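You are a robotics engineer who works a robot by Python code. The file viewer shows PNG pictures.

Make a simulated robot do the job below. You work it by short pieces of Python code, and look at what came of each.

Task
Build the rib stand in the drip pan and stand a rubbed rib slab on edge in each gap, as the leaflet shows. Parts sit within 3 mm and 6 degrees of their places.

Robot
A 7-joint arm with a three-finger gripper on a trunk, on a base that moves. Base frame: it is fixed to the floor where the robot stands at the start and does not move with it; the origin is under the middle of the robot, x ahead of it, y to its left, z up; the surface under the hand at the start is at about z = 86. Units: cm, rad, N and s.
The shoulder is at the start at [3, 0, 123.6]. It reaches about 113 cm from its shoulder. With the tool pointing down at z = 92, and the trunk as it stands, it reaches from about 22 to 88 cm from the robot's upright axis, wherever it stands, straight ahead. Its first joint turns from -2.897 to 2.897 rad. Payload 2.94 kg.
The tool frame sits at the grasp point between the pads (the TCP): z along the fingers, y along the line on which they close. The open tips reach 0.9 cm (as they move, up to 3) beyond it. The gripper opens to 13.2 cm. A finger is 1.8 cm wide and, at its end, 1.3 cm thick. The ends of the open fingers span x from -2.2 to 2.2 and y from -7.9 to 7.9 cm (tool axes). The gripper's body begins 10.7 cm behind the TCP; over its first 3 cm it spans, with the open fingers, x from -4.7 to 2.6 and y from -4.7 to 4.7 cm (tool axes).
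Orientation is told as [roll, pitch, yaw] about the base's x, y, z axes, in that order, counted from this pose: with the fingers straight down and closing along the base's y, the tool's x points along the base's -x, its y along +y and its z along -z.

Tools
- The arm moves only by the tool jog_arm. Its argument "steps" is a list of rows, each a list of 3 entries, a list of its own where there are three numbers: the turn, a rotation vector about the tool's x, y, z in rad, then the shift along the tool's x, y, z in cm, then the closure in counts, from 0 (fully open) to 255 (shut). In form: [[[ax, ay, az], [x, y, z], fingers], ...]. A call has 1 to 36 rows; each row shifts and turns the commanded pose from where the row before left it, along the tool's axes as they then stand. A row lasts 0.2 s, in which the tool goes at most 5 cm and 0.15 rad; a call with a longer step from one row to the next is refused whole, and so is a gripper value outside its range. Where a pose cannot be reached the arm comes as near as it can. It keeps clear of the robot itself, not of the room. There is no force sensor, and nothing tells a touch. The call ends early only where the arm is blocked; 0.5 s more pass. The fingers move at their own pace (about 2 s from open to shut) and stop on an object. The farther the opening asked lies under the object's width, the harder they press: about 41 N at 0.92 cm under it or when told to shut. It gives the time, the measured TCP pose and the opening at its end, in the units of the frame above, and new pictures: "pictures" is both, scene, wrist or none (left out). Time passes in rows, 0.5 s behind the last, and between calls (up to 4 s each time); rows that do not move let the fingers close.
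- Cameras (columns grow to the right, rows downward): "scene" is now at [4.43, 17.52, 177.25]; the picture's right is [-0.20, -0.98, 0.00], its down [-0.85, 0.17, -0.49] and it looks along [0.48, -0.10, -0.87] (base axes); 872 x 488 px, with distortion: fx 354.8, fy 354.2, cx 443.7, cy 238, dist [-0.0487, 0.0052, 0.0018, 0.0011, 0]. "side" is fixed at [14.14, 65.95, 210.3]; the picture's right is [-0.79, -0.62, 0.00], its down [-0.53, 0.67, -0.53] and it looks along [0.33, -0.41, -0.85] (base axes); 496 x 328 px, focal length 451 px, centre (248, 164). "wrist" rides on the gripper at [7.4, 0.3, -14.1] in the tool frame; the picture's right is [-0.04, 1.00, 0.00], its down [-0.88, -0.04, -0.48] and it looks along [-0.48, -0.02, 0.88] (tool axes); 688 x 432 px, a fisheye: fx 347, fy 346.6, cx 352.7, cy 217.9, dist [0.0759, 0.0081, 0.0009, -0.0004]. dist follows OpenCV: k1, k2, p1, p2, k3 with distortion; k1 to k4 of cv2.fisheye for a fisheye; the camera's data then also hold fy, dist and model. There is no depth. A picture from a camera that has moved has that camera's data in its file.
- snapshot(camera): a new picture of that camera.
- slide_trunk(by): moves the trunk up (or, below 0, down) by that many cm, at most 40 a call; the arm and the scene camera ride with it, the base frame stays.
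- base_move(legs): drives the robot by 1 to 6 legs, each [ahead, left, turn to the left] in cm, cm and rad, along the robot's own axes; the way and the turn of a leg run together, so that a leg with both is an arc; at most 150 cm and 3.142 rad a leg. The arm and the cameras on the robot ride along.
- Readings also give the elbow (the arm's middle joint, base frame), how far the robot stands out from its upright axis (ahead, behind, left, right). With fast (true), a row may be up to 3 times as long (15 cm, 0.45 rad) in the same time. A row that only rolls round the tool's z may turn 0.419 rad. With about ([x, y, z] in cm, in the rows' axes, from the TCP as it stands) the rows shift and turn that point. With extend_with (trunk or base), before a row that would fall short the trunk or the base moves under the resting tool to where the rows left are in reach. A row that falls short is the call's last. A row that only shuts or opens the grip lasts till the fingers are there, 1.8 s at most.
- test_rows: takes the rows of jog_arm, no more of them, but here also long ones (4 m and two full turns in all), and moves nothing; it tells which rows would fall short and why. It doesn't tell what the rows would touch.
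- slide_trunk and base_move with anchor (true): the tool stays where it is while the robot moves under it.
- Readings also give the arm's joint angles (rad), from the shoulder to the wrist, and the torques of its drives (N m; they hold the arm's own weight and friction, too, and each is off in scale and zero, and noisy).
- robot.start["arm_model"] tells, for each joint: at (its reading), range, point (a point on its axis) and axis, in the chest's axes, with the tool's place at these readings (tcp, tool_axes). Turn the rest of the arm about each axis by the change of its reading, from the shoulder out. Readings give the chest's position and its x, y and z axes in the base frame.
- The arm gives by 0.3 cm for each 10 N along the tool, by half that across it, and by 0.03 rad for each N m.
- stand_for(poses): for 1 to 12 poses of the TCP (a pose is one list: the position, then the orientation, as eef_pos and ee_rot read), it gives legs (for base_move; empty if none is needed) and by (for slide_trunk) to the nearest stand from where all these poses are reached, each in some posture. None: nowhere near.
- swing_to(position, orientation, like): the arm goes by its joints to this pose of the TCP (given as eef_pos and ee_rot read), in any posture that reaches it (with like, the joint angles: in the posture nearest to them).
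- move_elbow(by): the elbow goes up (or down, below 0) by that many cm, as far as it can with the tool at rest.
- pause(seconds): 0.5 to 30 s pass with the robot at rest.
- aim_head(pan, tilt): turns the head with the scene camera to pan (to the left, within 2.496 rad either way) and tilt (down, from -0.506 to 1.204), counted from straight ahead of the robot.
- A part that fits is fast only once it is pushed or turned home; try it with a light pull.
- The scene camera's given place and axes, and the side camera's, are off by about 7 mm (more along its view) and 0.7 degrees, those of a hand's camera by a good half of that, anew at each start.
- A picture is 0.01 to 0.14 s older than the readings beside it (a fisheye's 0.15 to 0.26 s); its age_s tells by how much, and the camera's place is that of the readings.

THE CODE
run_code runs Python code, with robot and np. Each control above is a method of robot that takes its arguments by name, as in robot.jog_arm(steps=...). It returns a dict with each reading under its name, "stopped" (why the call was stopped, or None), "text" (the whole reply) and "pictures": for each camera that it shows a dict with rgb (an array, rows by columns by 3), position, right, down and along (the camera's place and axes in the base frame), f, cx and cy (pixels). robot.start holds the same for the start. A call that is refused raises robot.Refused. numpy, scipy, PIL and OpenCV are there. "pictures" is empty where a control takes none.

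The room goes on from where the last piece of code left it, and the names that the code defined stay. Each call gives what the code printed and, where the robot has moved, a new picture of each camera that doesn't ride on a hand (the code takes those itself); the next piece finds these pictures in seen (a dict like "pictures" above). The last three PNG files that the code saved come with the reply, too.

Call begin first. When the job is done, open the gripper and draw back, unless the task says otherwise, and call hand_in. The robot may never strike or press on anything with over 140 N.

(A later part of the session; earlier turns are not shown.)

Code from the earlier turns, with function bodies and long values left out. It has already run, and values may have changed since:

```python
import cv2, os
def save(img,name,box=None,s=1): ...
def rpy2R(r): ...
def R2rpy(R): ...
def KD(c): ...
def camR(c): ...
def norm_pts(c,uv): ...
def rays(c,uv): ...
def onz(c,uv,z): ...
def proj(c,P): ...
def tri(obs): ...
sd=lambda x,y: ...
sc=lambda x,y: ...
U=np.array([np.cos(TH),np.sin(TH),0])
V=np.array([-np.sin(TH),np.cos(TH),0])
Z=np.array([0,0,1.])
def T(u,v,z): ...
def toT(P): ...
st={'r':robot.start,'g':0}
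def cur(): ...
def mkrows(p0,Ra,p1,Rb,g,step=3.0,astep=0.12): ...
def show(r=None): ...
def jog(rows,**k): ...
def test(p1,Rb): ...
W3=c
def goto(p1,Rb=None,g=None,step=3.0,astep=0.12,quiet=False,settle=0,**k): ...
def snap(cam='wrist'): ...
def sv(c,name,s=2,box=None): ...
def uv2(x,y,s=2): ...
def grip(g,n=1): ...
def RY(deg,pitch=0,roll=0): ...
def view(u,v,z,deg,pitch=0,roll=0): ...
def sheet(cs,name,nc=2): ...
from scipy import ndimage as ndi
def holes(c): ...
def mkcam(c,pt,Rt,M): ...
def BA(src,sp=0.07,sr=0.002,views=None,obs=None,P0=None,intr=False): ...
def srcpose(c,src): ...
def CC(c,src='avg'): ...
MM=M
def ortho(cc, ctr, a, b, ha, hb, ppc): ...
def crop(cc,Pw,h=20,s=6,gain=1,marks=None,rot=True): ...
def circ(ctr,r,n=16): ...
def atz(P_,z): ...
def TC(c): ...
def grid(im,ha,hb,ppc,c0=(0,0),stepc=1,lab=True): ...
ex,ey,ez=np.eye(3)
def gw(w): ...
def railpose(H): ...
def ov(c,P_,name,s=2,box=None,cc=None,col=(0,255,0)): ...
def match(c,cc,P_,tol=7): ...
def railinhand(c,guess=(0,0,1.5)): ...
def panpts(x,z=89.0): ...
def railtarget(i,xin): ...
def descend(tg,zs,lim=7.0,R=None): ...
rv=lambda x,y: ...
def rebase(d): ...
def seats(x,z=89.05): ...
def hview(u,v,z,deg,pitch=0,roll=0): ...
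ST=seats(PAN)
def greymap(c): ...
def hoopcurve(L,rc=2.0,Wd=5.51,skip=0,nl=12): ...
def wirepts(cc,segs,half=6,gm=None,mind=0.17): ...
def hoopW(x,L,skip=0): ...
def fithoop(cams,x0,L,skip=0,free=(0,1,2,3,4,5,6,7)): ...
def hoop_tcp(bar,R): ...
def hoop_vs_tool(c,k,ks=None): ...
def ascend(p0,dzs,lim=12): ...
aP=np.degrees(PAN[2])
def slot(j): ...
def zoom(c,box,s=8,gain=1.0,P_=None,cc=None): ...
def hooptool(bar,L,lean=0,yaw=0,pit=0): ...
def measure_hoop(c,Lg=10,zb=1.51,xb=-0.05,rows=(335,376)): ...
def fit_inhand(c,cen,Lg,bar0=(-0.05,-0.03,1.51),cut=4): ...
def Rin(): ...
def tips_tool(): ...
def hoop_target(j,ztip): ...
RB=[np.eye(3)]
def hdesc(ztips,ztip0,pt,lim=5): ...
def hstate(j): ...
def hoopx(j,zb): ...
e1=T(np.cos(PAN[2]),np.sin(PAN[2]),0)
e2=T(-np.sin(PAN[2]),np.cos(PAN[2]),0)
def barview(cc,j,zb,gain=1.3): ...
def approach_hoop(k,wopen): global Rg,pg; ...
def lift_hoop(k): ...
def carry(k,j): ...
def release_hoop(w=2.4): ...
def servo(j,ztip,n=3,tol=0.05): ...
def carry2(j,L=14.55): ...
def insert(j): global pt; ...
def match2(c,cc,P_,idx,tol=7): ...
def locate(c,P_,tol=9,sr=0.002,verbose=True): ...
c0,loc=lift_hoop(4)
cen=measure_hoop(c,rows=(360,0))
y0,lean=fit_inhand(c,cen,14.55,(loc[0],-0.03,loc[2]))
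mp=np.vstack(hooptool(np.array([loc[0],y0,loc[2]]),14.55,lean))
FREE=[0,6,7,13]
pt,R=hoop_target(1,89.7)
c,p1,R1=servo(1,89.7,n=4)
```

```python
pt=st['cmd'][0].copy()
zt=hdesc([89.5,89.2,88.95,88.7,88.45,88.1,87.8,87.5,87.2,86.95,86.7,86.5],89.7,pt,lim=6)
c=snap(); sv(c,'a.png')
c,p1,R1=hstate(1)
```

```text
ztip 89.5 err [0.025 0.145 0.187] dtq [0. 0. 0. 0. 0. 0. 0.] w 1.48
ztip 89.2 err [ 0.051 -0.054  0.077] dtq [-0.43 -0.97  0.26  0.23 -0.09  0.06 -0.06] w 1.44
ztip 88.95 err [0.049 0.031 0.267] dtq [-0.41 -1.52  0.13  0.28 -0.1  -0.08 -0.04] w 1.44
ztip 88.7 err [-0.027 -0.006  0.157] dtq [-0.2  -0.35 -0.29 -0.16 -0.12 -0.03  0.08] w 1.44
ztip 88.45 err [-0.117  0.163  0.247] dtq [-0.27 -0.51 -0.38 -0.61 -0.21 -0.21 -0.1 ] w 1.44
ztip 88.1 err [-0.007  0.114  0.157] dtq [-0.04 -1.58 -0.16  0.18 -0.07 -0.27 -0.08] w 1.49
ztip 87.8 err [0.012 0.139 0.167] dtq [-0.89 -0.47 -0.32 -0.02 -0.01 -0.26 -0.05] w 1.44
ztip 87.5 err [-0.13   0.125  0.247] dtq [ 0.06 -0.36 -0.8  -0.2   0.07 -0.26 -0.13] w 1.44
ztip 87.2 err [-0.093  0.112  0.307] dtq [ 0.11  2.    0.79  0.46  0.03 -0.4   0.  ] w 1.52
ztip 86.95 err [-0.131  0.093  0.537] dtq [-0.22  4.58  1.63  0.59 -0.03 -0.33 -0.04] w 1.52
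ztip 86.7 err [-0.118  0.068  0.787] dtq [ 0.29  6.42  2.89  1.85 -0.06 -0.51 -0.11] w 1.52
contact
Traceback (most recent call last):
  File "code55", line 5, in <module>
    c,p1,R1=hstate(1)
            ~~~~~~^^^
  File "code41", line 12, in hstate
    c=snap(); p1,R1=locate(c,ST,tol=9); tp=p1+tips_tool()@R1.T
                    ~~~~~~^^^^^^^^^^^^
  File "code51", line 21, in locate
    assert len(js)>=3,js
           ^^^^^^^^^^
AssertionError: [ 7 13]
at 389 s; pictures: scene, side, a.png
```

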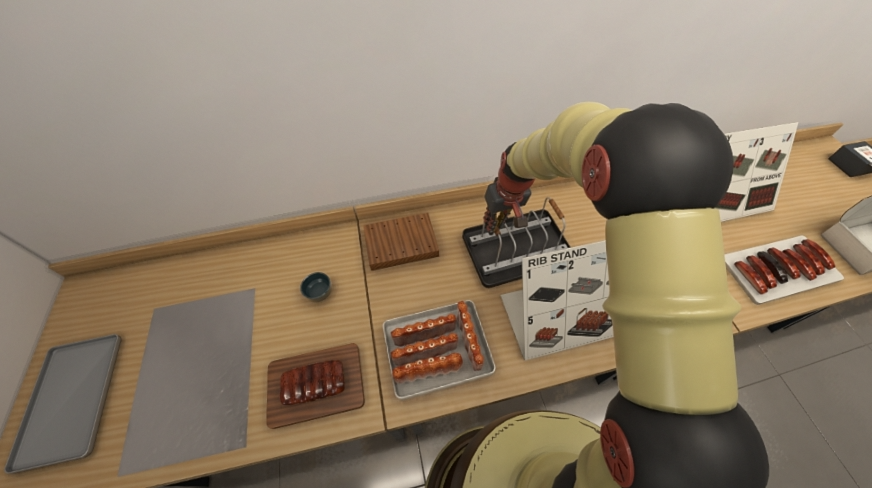

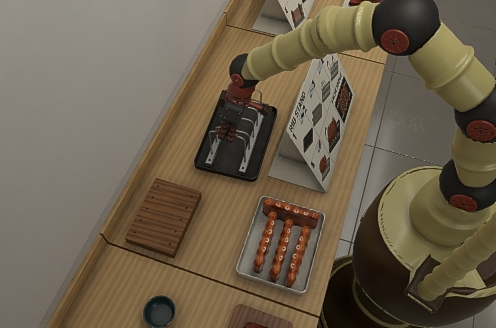

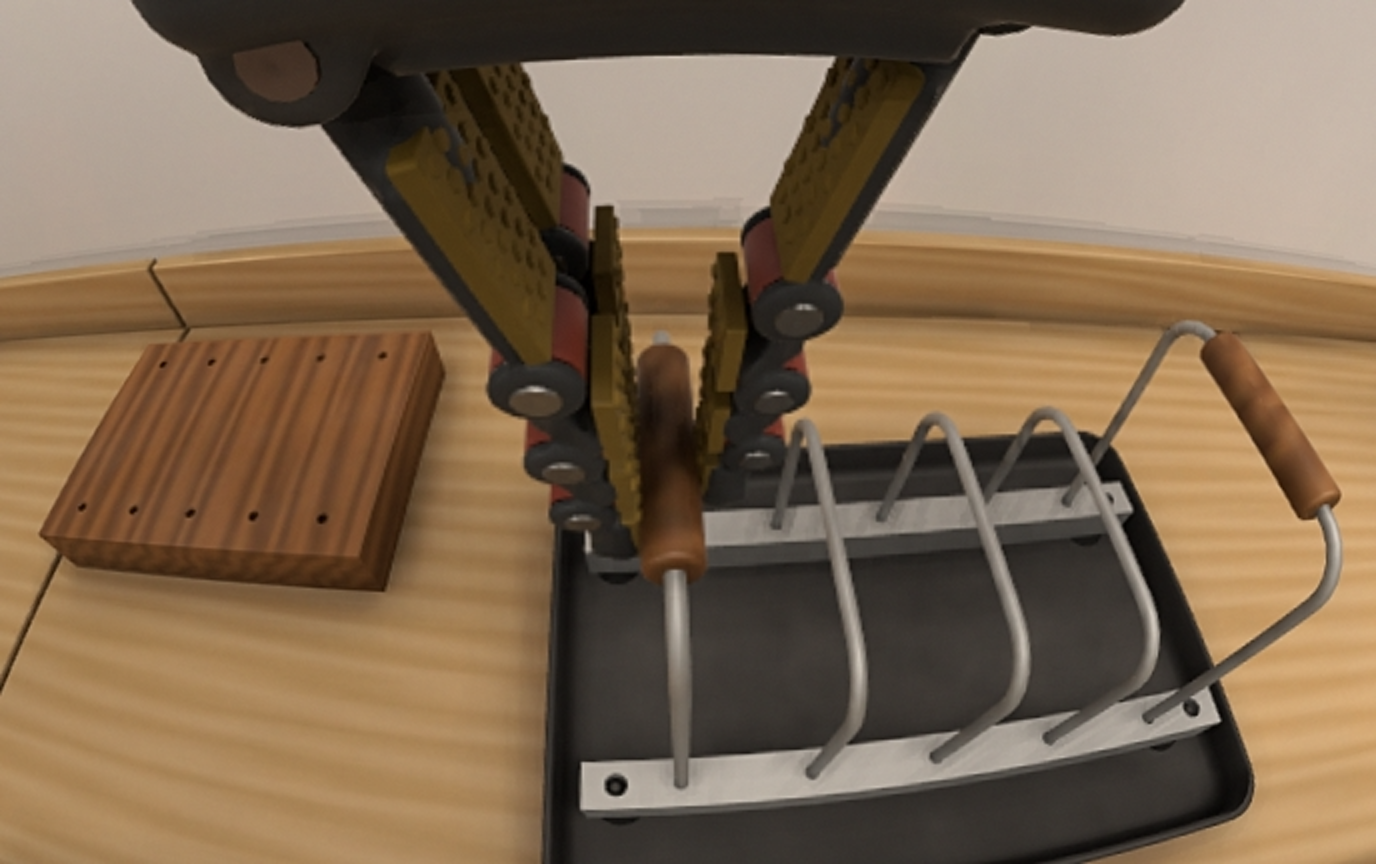

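```python
release_hoop(3.6)
goto(atz(st['cmd'][0],110),g=0,settle=3)
IV=[]
for (u,v,z,d,pi) in[(67,-23,108,aP,0),(71,-23,108,aP,0.15),(67,-14,108,aP,-0.1),(67,-32,108,aP,-0.1)]:
    goto(T(u,v,z),RY(d,pi),settle=5); c=snap()
    try: IV.append(mkcam(c,*locate(c,ST),MM))
    except AssertionError as e: print('few',e); IV.append(CC(c))
sheet(IV,'a.png')
ZB={1:101.9,2:97.32,3:97.32,4:97.32,5:101.9}
def barview(cc,j,gain=1.3):
    im=ortho(cc,atz(slot(j),ZB[j]),-e2,e1,1.5,5,60); return grid(np.clip(im*gain,0,255).astype(np.uint8),1.5,5,60,(0,0),0.5,lab=False)
save(np.vstack([np.hstack([barview(cc,j) for j in range(1,6)]) for cc in IV[:2]]),'b.png')
```

```text
T [ 65.143 -13.134 103.55 ] err [-0.121  0.09   1.027] rerr [-0.002 -0.005  0.003] w 1.52 tq [0.78, -23.02, -10.75, -8.17, 0.35, -1.34, -0.25] chest 123.95
T [ 65.434 -13.086 103.68 ] err [0.17  0.138 0.357] rerr [-0.002  0.005  0.001] w 1.52 tq [0.53, -34.48, -15.06, -9.85, 0.45, -1.24, -0.34] chest 124.05
T [ 65.327 -13.06  110.15 ] err [0.063 0.164 0.15 ] rerr [-0.003  0.002 -0.002] w 13.09 tq [0.9, -33.0, -15.09, -10.29, 0.34, -0.63, -0.26] chest 124.13
T [ 66.938 -22.879 108.35 ] err [-0.062  0.121  0.35 ] rerr [-0.001 -0.003  0.003] w 13.17 tq [1.18, -40.11, -15.66, -10.66, 0.34, -0.33, -0.25] chest 123.93
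few [0 6]
T [ 70.925 -22.697 108.47 ] err [-0.075  0.303  0.47 ] rerr [-0.003 -0.005  0.003] w 13.17 tq [1.42, -44.5, -17.01, -9.83, 0.27, 0.08, -0.32] chest 123.93
locate [ 0  6  7 13] res [0.1 0.  0.1 0.1] T [ 71.214 -22.833 108.129] vs cmd [0.214 0.167 0.129] [-0.001 -0.004  0.004]
T [ 67.234 -13.727 108.22 ] err [0.234 0.273 0.22 ] rerr [-0.     0.001  0.002] w 13.17 tq [1.28, -36.69, -15.09, -10.35, 0.4, -0.39, -0.33] chest 123.99
few [6 7]
T [ 67.064 -31.913 108.28 ] err [0.064 0.087 0.28 ] rerr [-0.     0.001  0.002] w 13.17 tq [1.59, -40.45, -15.79, -9.94, 0.38, -0.38, -0.27] chest 124.03
locate [ 0  6 13] res [0. 0. 0.] T [ 67.089 -32.118 108.193] vs cmd [ 0.089 -0.118  0.193] [0.    0.    0.001]
at 402 s; pictures: scene, side, a.png, b.png
```

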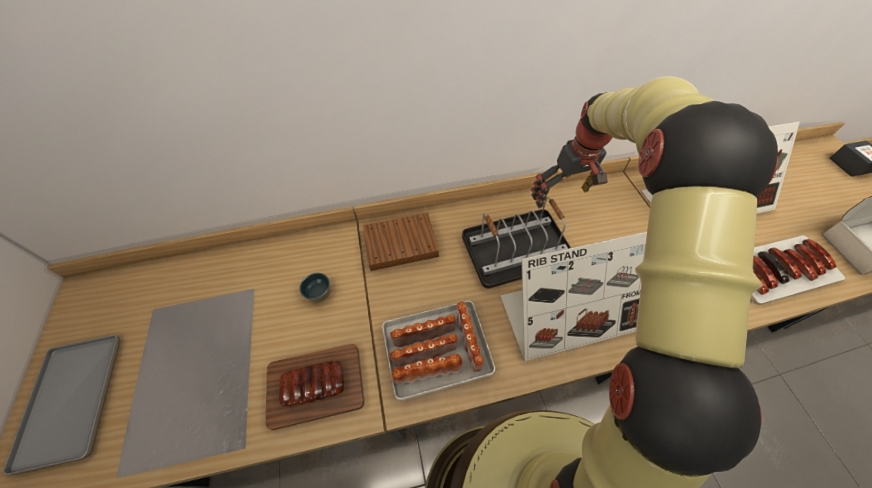

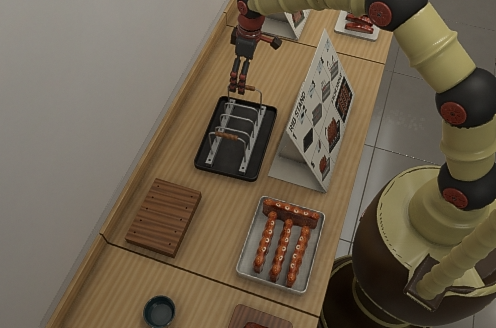

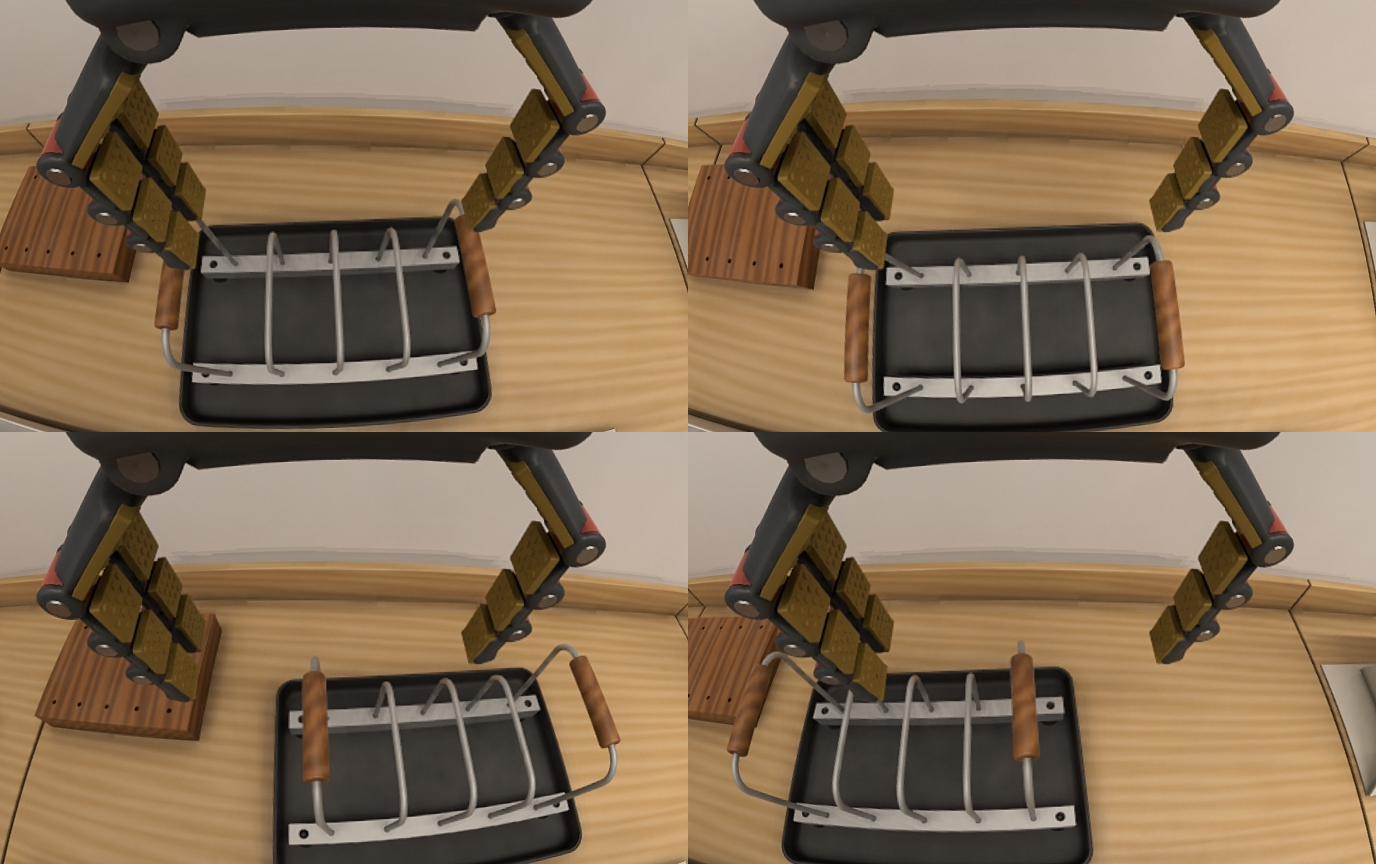

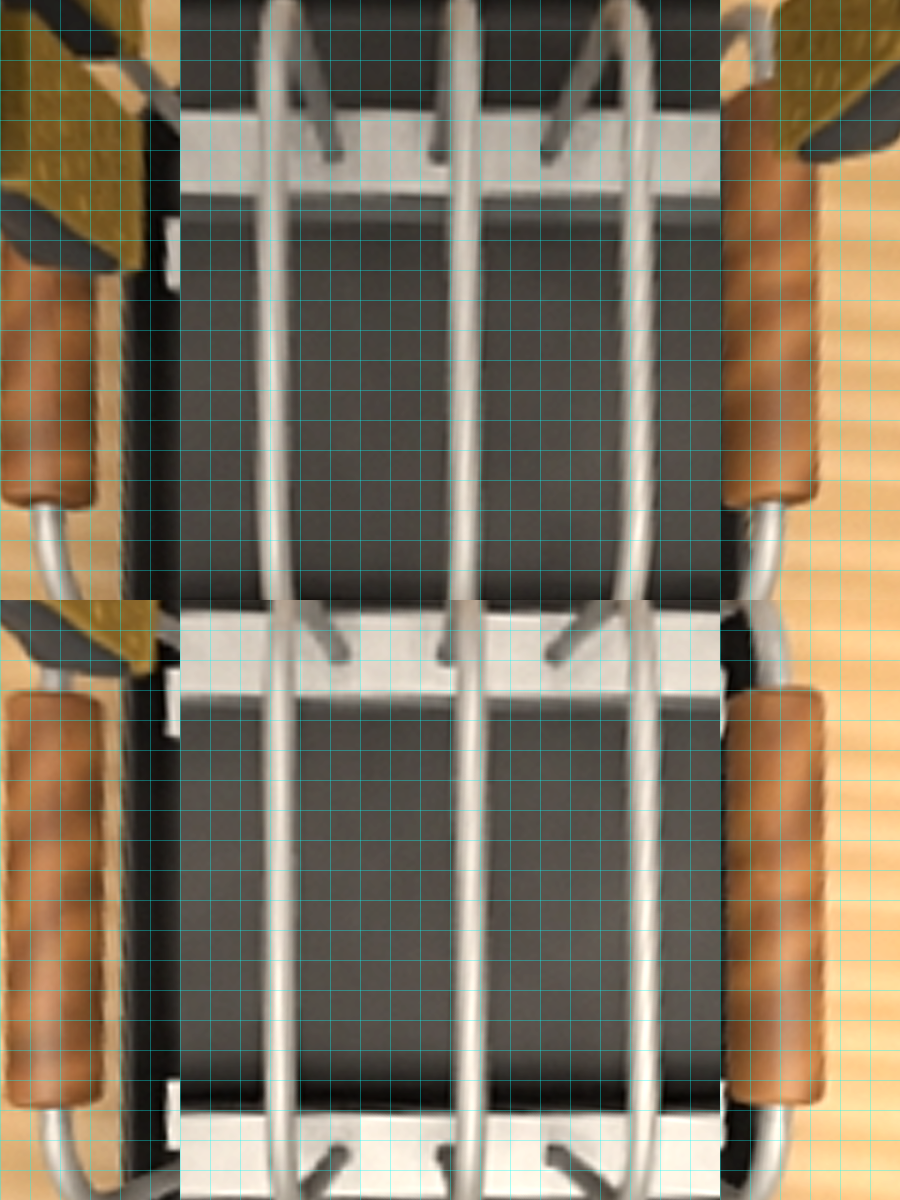

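```python
rebase(T(0.05,0.15,0.25))
goto(T(68,-25,112),RY(0))
goto(T(68,6,112))
SV=[]
def sview(u,v,z,deg,pitch=0,roll=0):
    goto(T(u,v,z),RY(deg,pitch,roll),settle=5); c=snap(); SV.append(c); return c
sview(50,8,108,0,0.2)
sview(43,8,106,0,0.2)
sview(36,8,104,0,0.0)
sview(41,12,106,-45,0.1)
sview(41,9,105,-90,0.2)
sview(41,20,102,-90,-0.2)
sheet(SV,'a.png');show()
```

```text
T [ 67.98  -24.952 111.96 ] err [-0.02   0.048 -0.04 ] rerr [-0.004 -0.007  0.   ] w 13.17 tq [1.88, -40.11, -16.43, -10.58, 0.31, -0.17, -0.35] chest 124.05
T [ 67.78    5.767 111.84 ] err [-0.22  -0.233 -0.16 ] rerr [-0.    -0.005 -0.001] w 13.17 tq [1.18, -38.27, -15.57, -10.43, 0.42, -0.27, -0.25] chest 124.05
T [ 49.902   7.936 108.02 ] err [-0.098 -0.064  0.02 ] rerr [-0.001 -0.     0.002] w 13.17 tq [2.16, -28.13, -13.95, -9.27, 0.41, 0.14, -0.3] chest 124.02
T [ 42.764   7.876 105.91 ] err [-0.236 -0.124 -0.09 ] rerr [-0.001 -0.     0.002] w 13.17 tq [0.99, -24.03, -12.49, -8.15, 0.34, 0.2, -0.32] chest 123.98
T [ 36.024   7.807 103.97 ] err [ 0.024 -0.193 -0.03 ] rerr [-0.001 -0.     0.001] w 13.17 tq [1.92, -15.69, -11.02, -8.2, 0.32, -0.18, -0.41] chest 124.03
T [ 40.891  11.99  105.93 ] err [-0.109 -0.01  -0.07 ] rerr [-0.001  0.005  0.001] w 13.17 tq [1.24, -21.91, -12.29, -8.55, 0.4, -0.24, -0.26] chest 124.14
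T [ 41.039   8.978 104.92 ] err [ 0.039 -0.022 -0.08 ] rerr [ 0.004 -0.002  0.004] w 13.17 tq [0.96, -18.35, -11.33, -8.01, 0.47, -0.29, -0.25] chest 124.11
T [ 40.966  19.855 101.9  ] err [-0.034 -0.145 -0.1  ] rerr [ 0.002 -0.001 -0.001] w 13.17 tq [1.41, -27.0, -12.78, -8.17, 0.11, -0.1, -0.2] chest 124.21
t 419.1 pos [32.27, 32.11, 101.9] T [ 40.966  19.855 101.9  ] rot [0.001, -0.198, -1.24] w 13.17 stop None
   q [-1.007, 0.133, 0.572, 1.85, -0.234, 0.719, 2.433] tq [1.41, -27.0, -12.78, -8.17, 0.11, -0.1, -0.2] elbow [16.41, 14.1, 160.76]
at 419 s; pictures: scene, side, a.png
```

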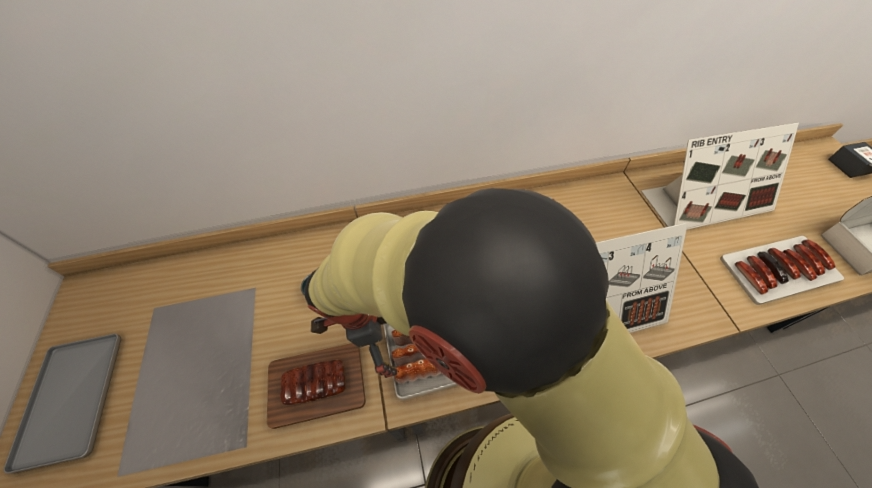

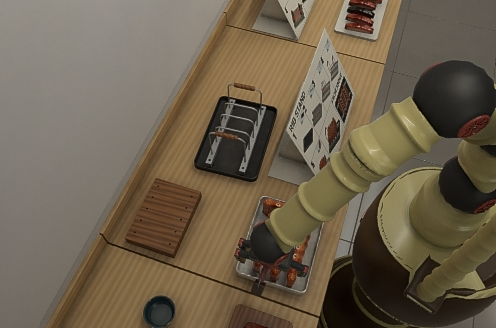

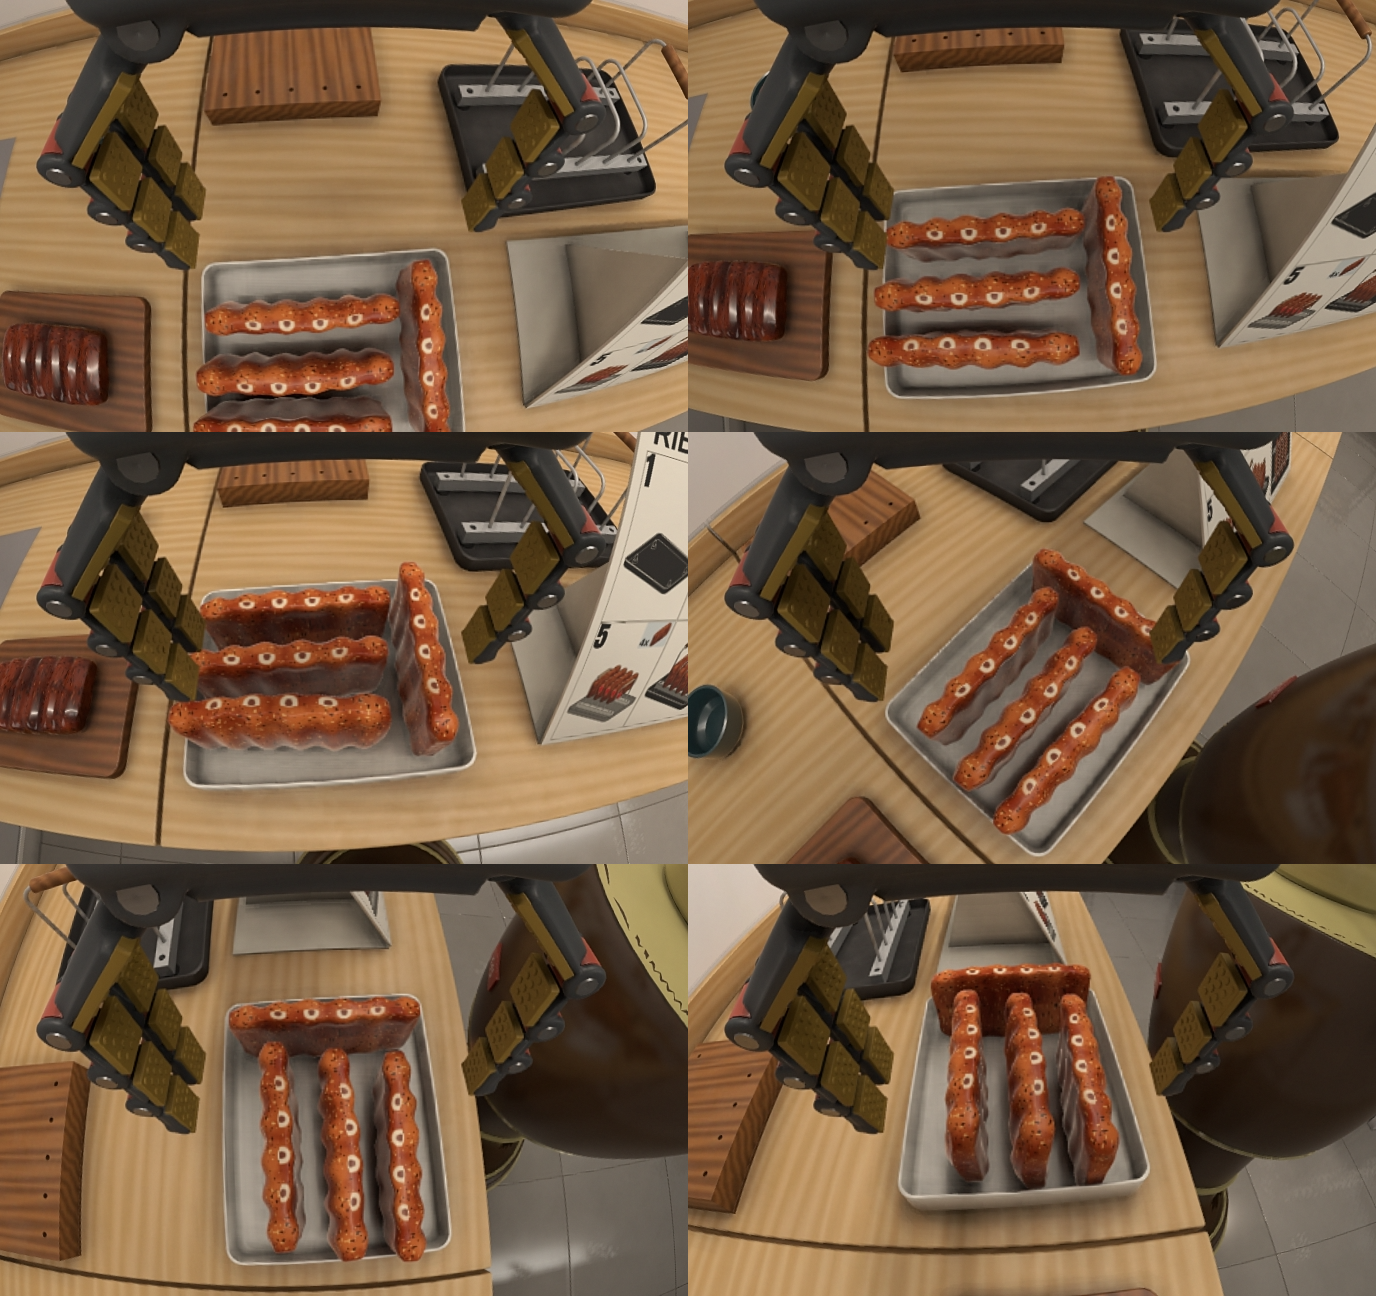

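```python
sc=[CC(c) for c in SV]
def bones(c):
    im=c['rgb'].astype(np.float32); wh=(im[...,2]/(im[...,0]+1)>0.6)&(im[...,0]>140)
    red=(im[...,2]/(im[...,0]+1)<0.42)&(im[...,0]>60)
    lab,n=ndi.label(ndi.binary_closing(wh,iterations=1)); out=[]
    for i,s in enumerate(ndi.find_objects(lab)):
        m=lab==i+1
        if not 20<m.sum()<700: continue
        pts=np.argwhere(m)[:,::-1].astype(np.int32); hm=np.zeros(m.shape,np.uint8); cv2.fillConvexPoly(hm,cv2.convexHull(pts),1); hm=hm>0
        ring=ndi.binary_dilation(hm,iterations=4)&~ndi.binary_dilation(hm,iterations=2)
        if red[ring].mean()<0.6: continue
        yy,xx=np.nonzero(hm); out.append([xx.mean(),yy.mean(),hm.sum()])
    return np.array(out).reshape(-1,3)
BN=[bones(c) for c in SV]; print([len(b) for b in BN])
best=[]
for z in np.arange(92,97,0.1):
    A=onz(sc[1],BN[1][:,:2],z); e=[]
    for k in(0,2,4,5):
        B=onz(sc[k],BN[k][:,:2],z); e.append(np.median(np.linalg.norm(B[:,None]-A[None],axis=2).min(1)))
    best.append((np.mean(e),z))
zb=min(best)[1]; print(min(best))
A=onz(sc[1],BN[1][:,:2],zb); BP=[]
for a in A:
    o=[]
    for cc,b in zip(sc,BN):
        dd=np.linalg.norm(b[:,:2]-proj(cc,a)[0],axis=1)
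        if dd.min()<8: o.append((cc,b[dd.argmin(),:2]))
    if len(o)>2: Pp,res=tri(o); BP.append(Pp); print(toT(Pp),len(o),np.abs(res).max().round(1))
BP=np.array(BP)
save(grid(ortho(sc[1],T(41,7,zb-1),-V,U,13,11,45),13,11,45,(-7,41)),'a.png')
save(grid(ortho(sc[4],T(41,7,zb-1),-V,U,13,11,45),13,11,45,(-7,41)),'b.png')
```

```text
[18, 17, 17, 16, 16, 12]
(np.float64(0.08068825142191902), np.float64(95.29999999999981))
[36.343 10.886 95.317] 6 1.6
[36.277 16.245 95.245] 6 2.4
[36.219  8.228 95.268] 6 1.2
[36.434 13.532 95.328] 6 1.0
[37.09   0.704 95.58 ] 5 1.6
[39.706 12.596 95.357] 6 0.7
[39.706 15.258 95.287] 6 0.8
[39.721  9.946 95.338] 6 0.7
[39.755  0.745 95.26 ] 6 1.0
[40.001  7.245 95.275] 5 3.0
[42.391  0.726 95.338] 6 1.0
[44.66  14.451 95.279] 6 0.7
[44.639 11.79  95.347] 6 0.6
[44.641  9.152 95.326] 6 0.7
[44.922  6.397 95.26 ] 5 0.6
[45.058  0.656 95.289] 5 0.7
at 419 s; pictures: a.png, b.png
```

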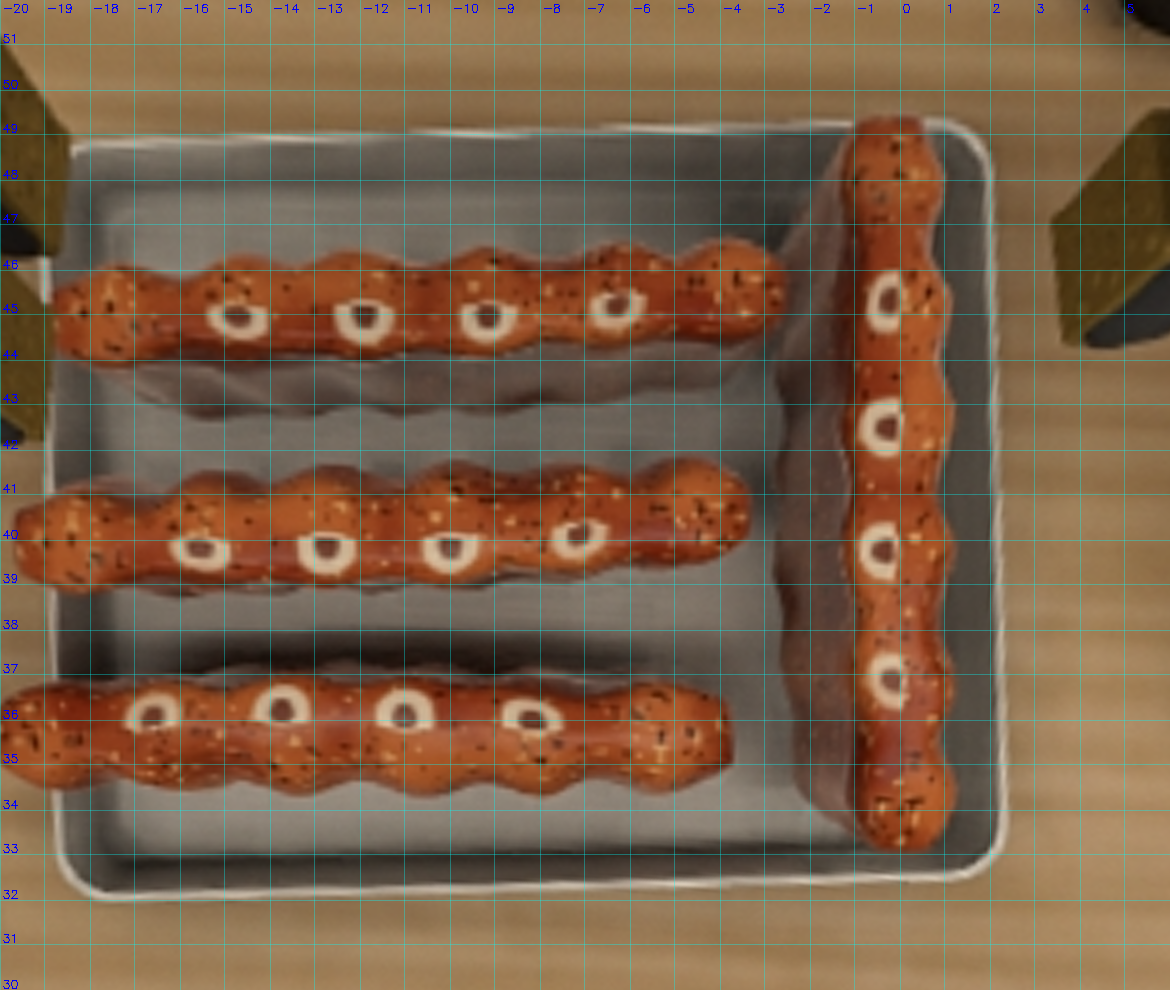

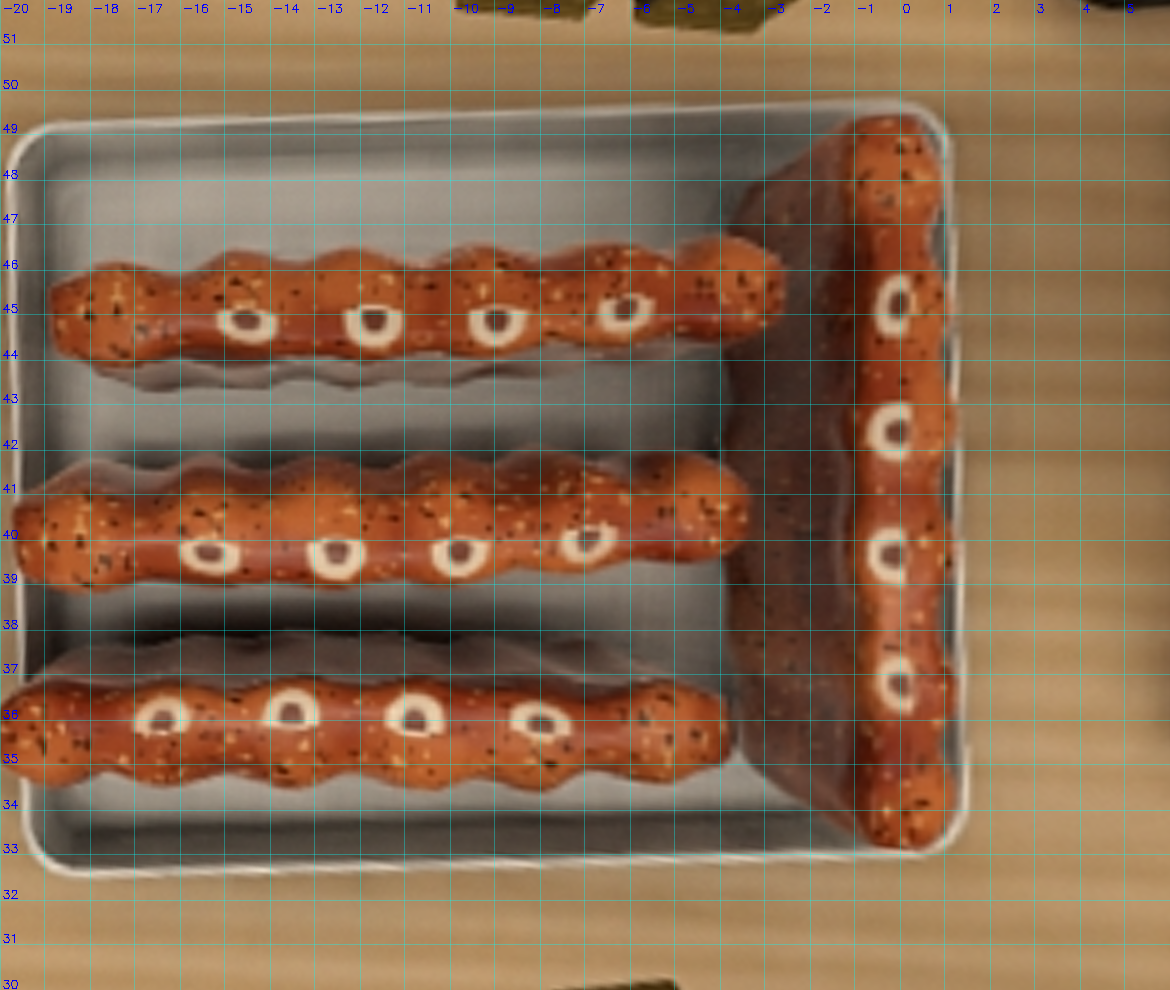

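```python
a=grid(ortho(sc[5],T(40.5,18.2,91),-U,Z,8,6.5,45),8,6.5,45,(-40.5,91))
b=grid(ortho(sc[2],T(35.0,12,91),-V,Z,10,6.5,36),10,6.5,36,(-12,91))
w3=dict(W3); w3['tool']=None
c_=grid(ortho(mkcam(W3,*srcpose(W3,'cam'),MM),T(41.2,-0.2,91),U,Z,10,6.5,36),10,6.5,36,(41.2,91))
save(a,'a.png');save(np.vstack([b,c_]),'b.png')
```

```text
at 419 s; pictures: a.png, b.png
```

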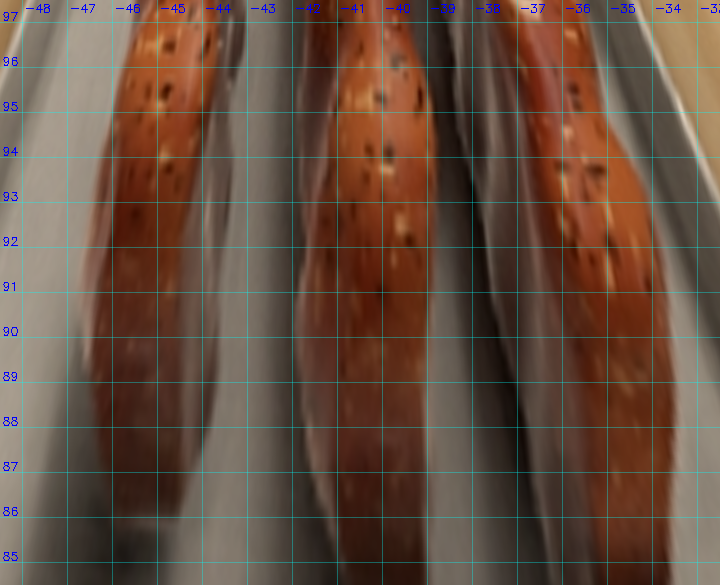

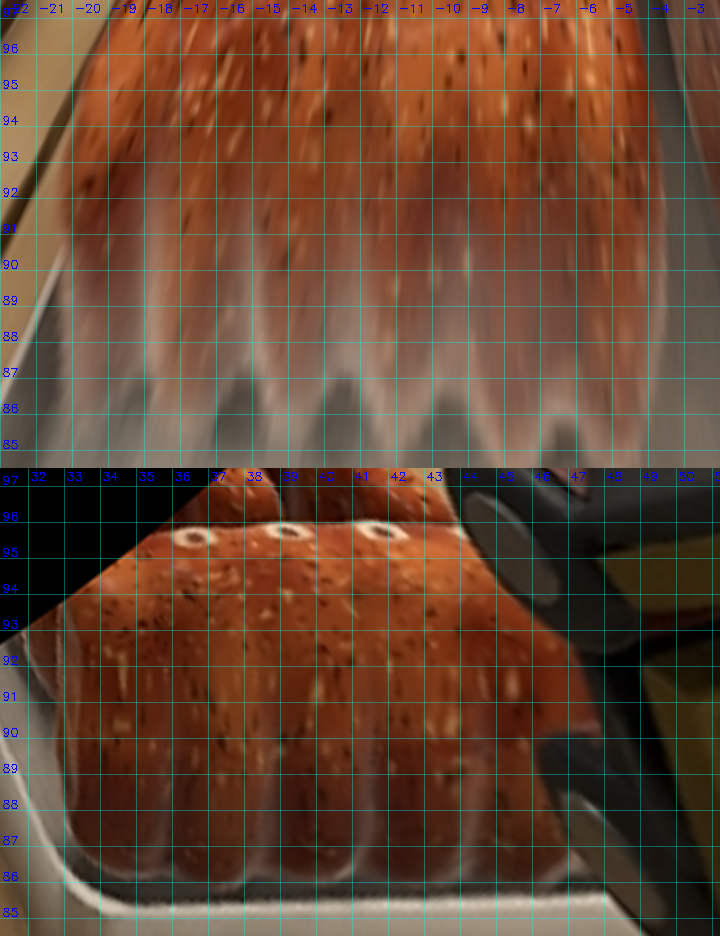

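```python
SL={'A':(45.27,10.7,92.3),'B':(40.33,11.5,92.3),'C':(35.63,11.95,-90.0),'D':(41.25,0.02,0.8)}
GS=6.75
def dirv(deg): a=np.radians(deg); return T(np.cos(a),np.sin(a),0)
def slab_tcp(n,z): u,v,a=SL[n]; return T(u,v,z)+GS*dirv(a)
goto(T(43,17,106),RY(-90),g=gw(3.5))
goto(T(45,17,106),RY(0))
goto(slab_tcp('A',104),RY(92.3),settle=2)
goto(slab_tcp('A',99.0),step=1.5,settle=5)
c=snap(); sv(c,'a.png')
def toolview(c,zt,name=None,gain=1.0,hb=11):
    im=ortho(TC(c),np.array([6.0,0,zt]),-ey,-ex,7,hb,45); im=grid(np.clip(im*gain,0,255).astype(np.uint8),7,hb,45,(0,-6))
    if name: save(im,name)
    return im
toolview(c,99-94.3,'b.png')
```

```text
T [ 43.015  16.991 106.04 ] err [ 0.015 -0.009  0.04 ] rerr [ 0.002 -0.003  0.005] w 3.51 tq [1.35, -23.86, -12.26, -8.21, 0.27, -0.33, -0.37] chest 124.06
T [ 44.85   17.036 106.03 ] err [-0.15   0.036  0.03 ] rerr [-0.001  0.002  0.005] w 3.51 tq [1.46, -25.24, -12.93, -8.71, 0.26, -0.2, -0.26] chest 124.06
T [ 44.979  17.288 103.95 ] err [-0.02  -0.156 -0.05 ] rerr [ 0.004 -0.004 -0.001] w 3.51 tq [2.05, -25.23, -13.05, -8.71, 0.27, -0.13, -0.28] chest 124.06
T [44.902 17.526 98.89 ] err [-0.097  0.082 -0.11 ] rerr [ 0.002 -0.002 -0.001] w 3.51 tq [1.11, -27.77, -12.91, -7.05, 0.21, -0.24, -0.27] chest 124.06
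at 430 s; pictures: scene, side, a.png, b.png
```

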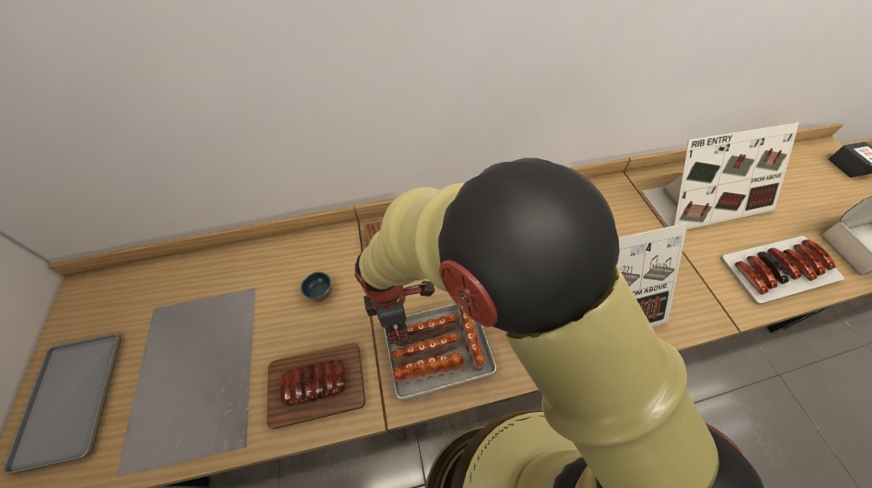

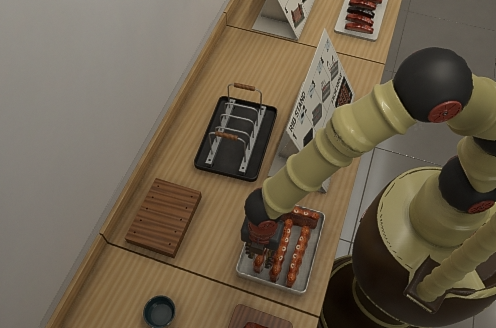

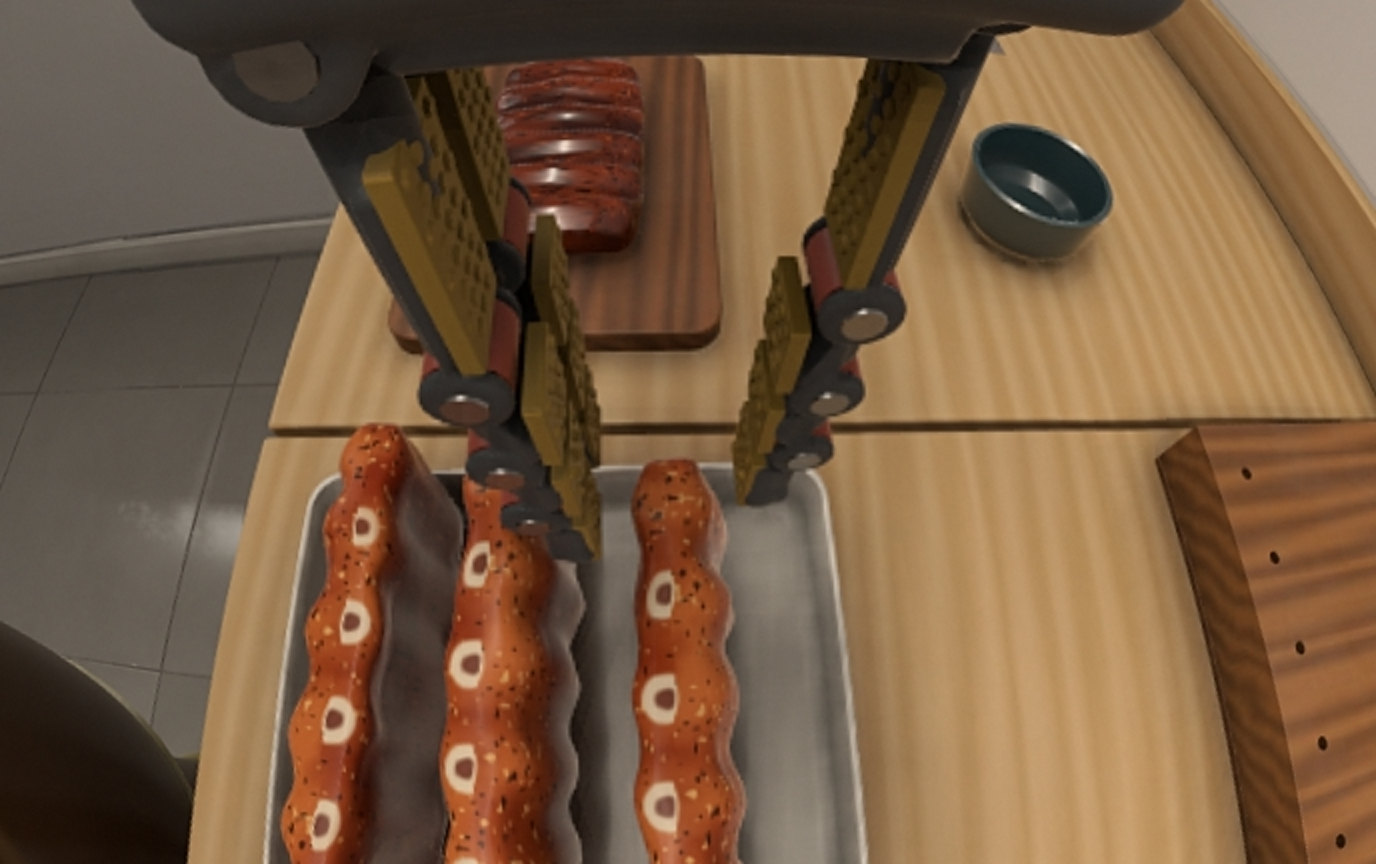

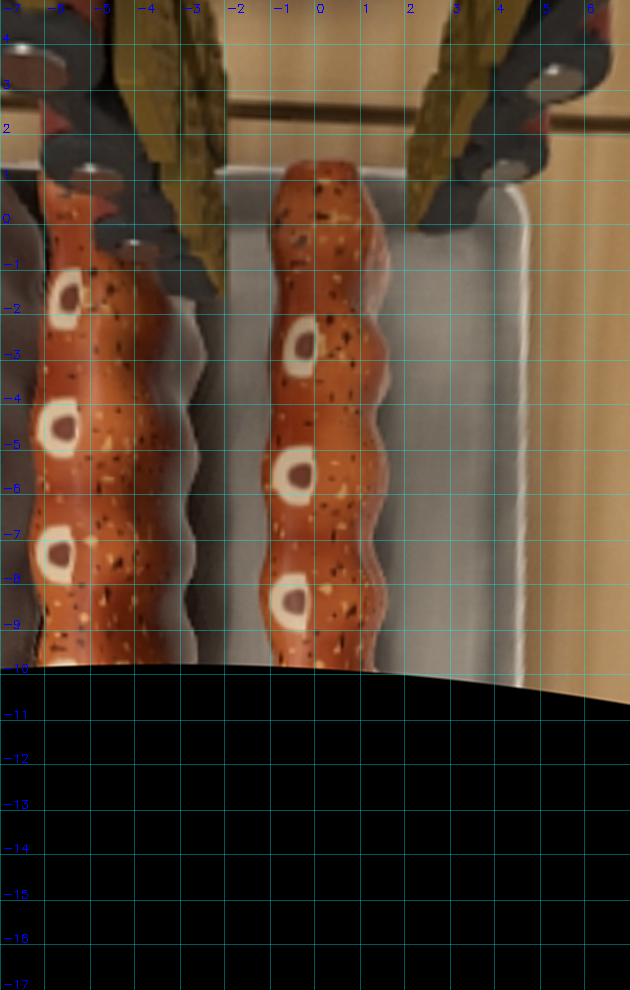

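```python
p0=slab_tcp('A',99.3); Ra=RY(92.3); ims=[]
for dy in(-2.1,0.9,2.7):
    goto(p0+dy*Ra[:,1],step=1,settle=5); c=snap(); cc=CC(c)
    print('cam right of line',-(cc['position']-p0)@Ra[:,1])
    im=ortho(cc,atz(p0,91.5)+4*Ra[:,0],-Ra[:,1],-Ra[:,0],4.5,7,50); ims.append(grid(im,4.5,7,50,(0,-4),0.5,lab=False))
save(np.hstack(ims),'a.png')
```

```text
T [47.224 17.541 99.15 ] err [ 0.126  0.012 -0.15 ] rerr [ 0.002 -0.002 -0.001] w 3.51 tq [1.28, -29.25, -12.72, -6.98, 0.21, -0.29, -0.22] chest 124.04
cam right of line 1.769661728636216
T [44.032 17.424 99.37 ] err [-0.068  0.016  0.07 ] rerr [ 0.002 -0.002 -0.001] w 3.51 tq [1.09, -26.3, -12.96, -7.65, 0.23, -0.2, -0.19] chest 124.04
cam right of line -1.305447780245844
T [42.211 17.236 99.39 ] err [-0.09 -0.1   0.09] rerr [ 0.002 -0.002 -0.001] w 3.51 tq [1.24, -25.29, -12.65, -7.27, 0.2, -0.13, -0.22] chest 124.04
cam right of line -3.1315189537780066
at 435 s; pictures: scene, side, a.png
```

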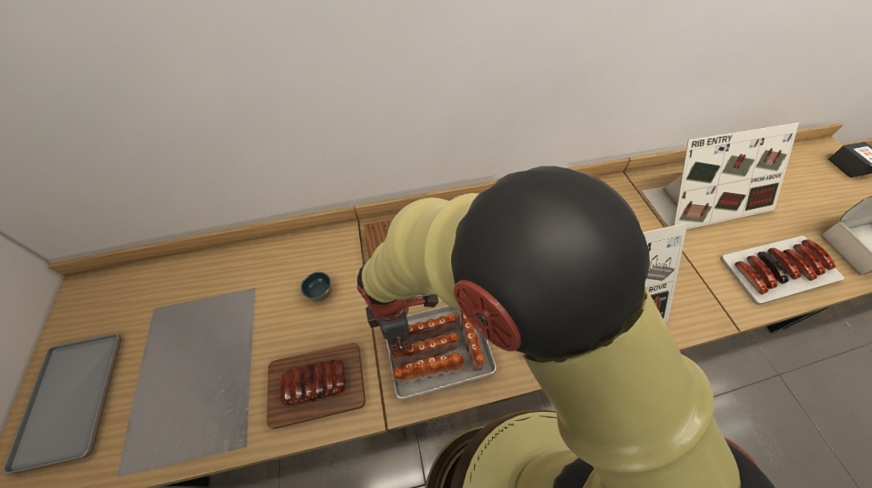

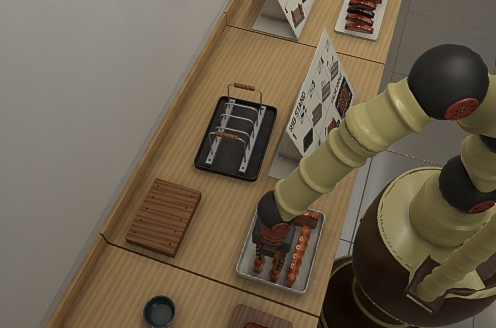

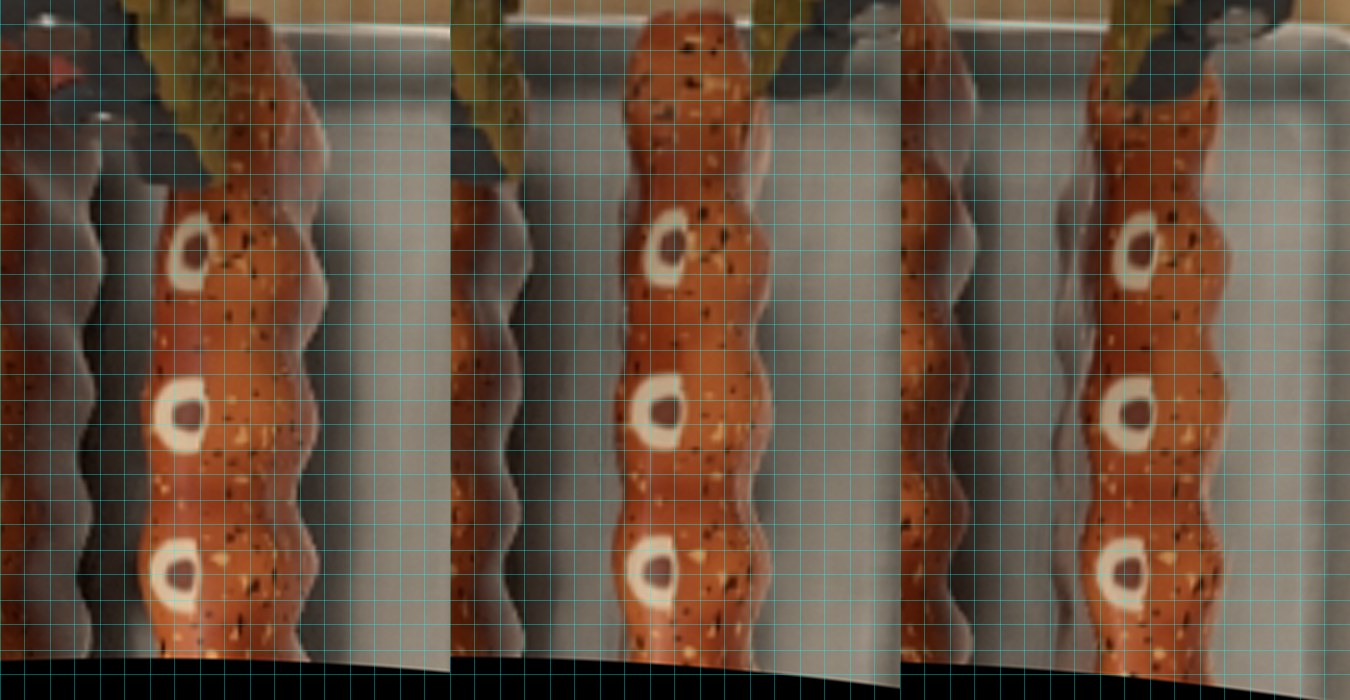

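```python
def slab_tcp(n,z): u,v,a=SL[n]; return T(u,v,z)+GS*dirv(a)+0.48*dirv(a-90)
def bones_tool(c,zt):
    b=bones(c); Pb=onz(TC(c),b[:,:2],zt); Pb=Pb[(np.abs(Pb[:,1]-1)<1.6)&(Pb[:,0]>1)&(Pb[:,0]<13)]; return Pb[np.argsort(Pb[:,0])]
goto(slab_tcp('A',99.0),step=1,settle=4)
c=snap(); print(bones_tool(c,99-95.3))
goto(slab_tcp('A',96.5),step=0.7,settle=4)
ca=snap(); print(bones_tool(ca,96.5-95.3))
sv(ca,'a.png')
```

```text
T [45.417 17.455 98.96 ] err [-0.062 -0.009 -0.04 ] rerr [ 0.002 -0.002 -0.001] w 3.51 tq [1.18, -26.44, -13.21, -7.63, 0.25, -0.14, -0.27] chest 124.04
[[1.34  1.586 3.7  ]
 [2.979 0.797 3.7  ]
 [5.634 0.93  3.7  ]
 [8.273 1.017 3.7  ]]
T [45.302 17.367 96.49 ] err [-0.176 -0.097 -0.01 ] rerr [ 0.002 -0.002 -0.001] w 3.51 tq [1.17, -28.55, -12.88, -7.29, 0.28, -0.19, -0.32] chest 124.04
[[2.393 0.551 1.2  ]
 [3.224 0.756 1.2  ]
 [5.529 0.831 1.2  ]
 [8.159 0.906 1.2  ]]
at 438 s; pictures: scene, side, a.png
```

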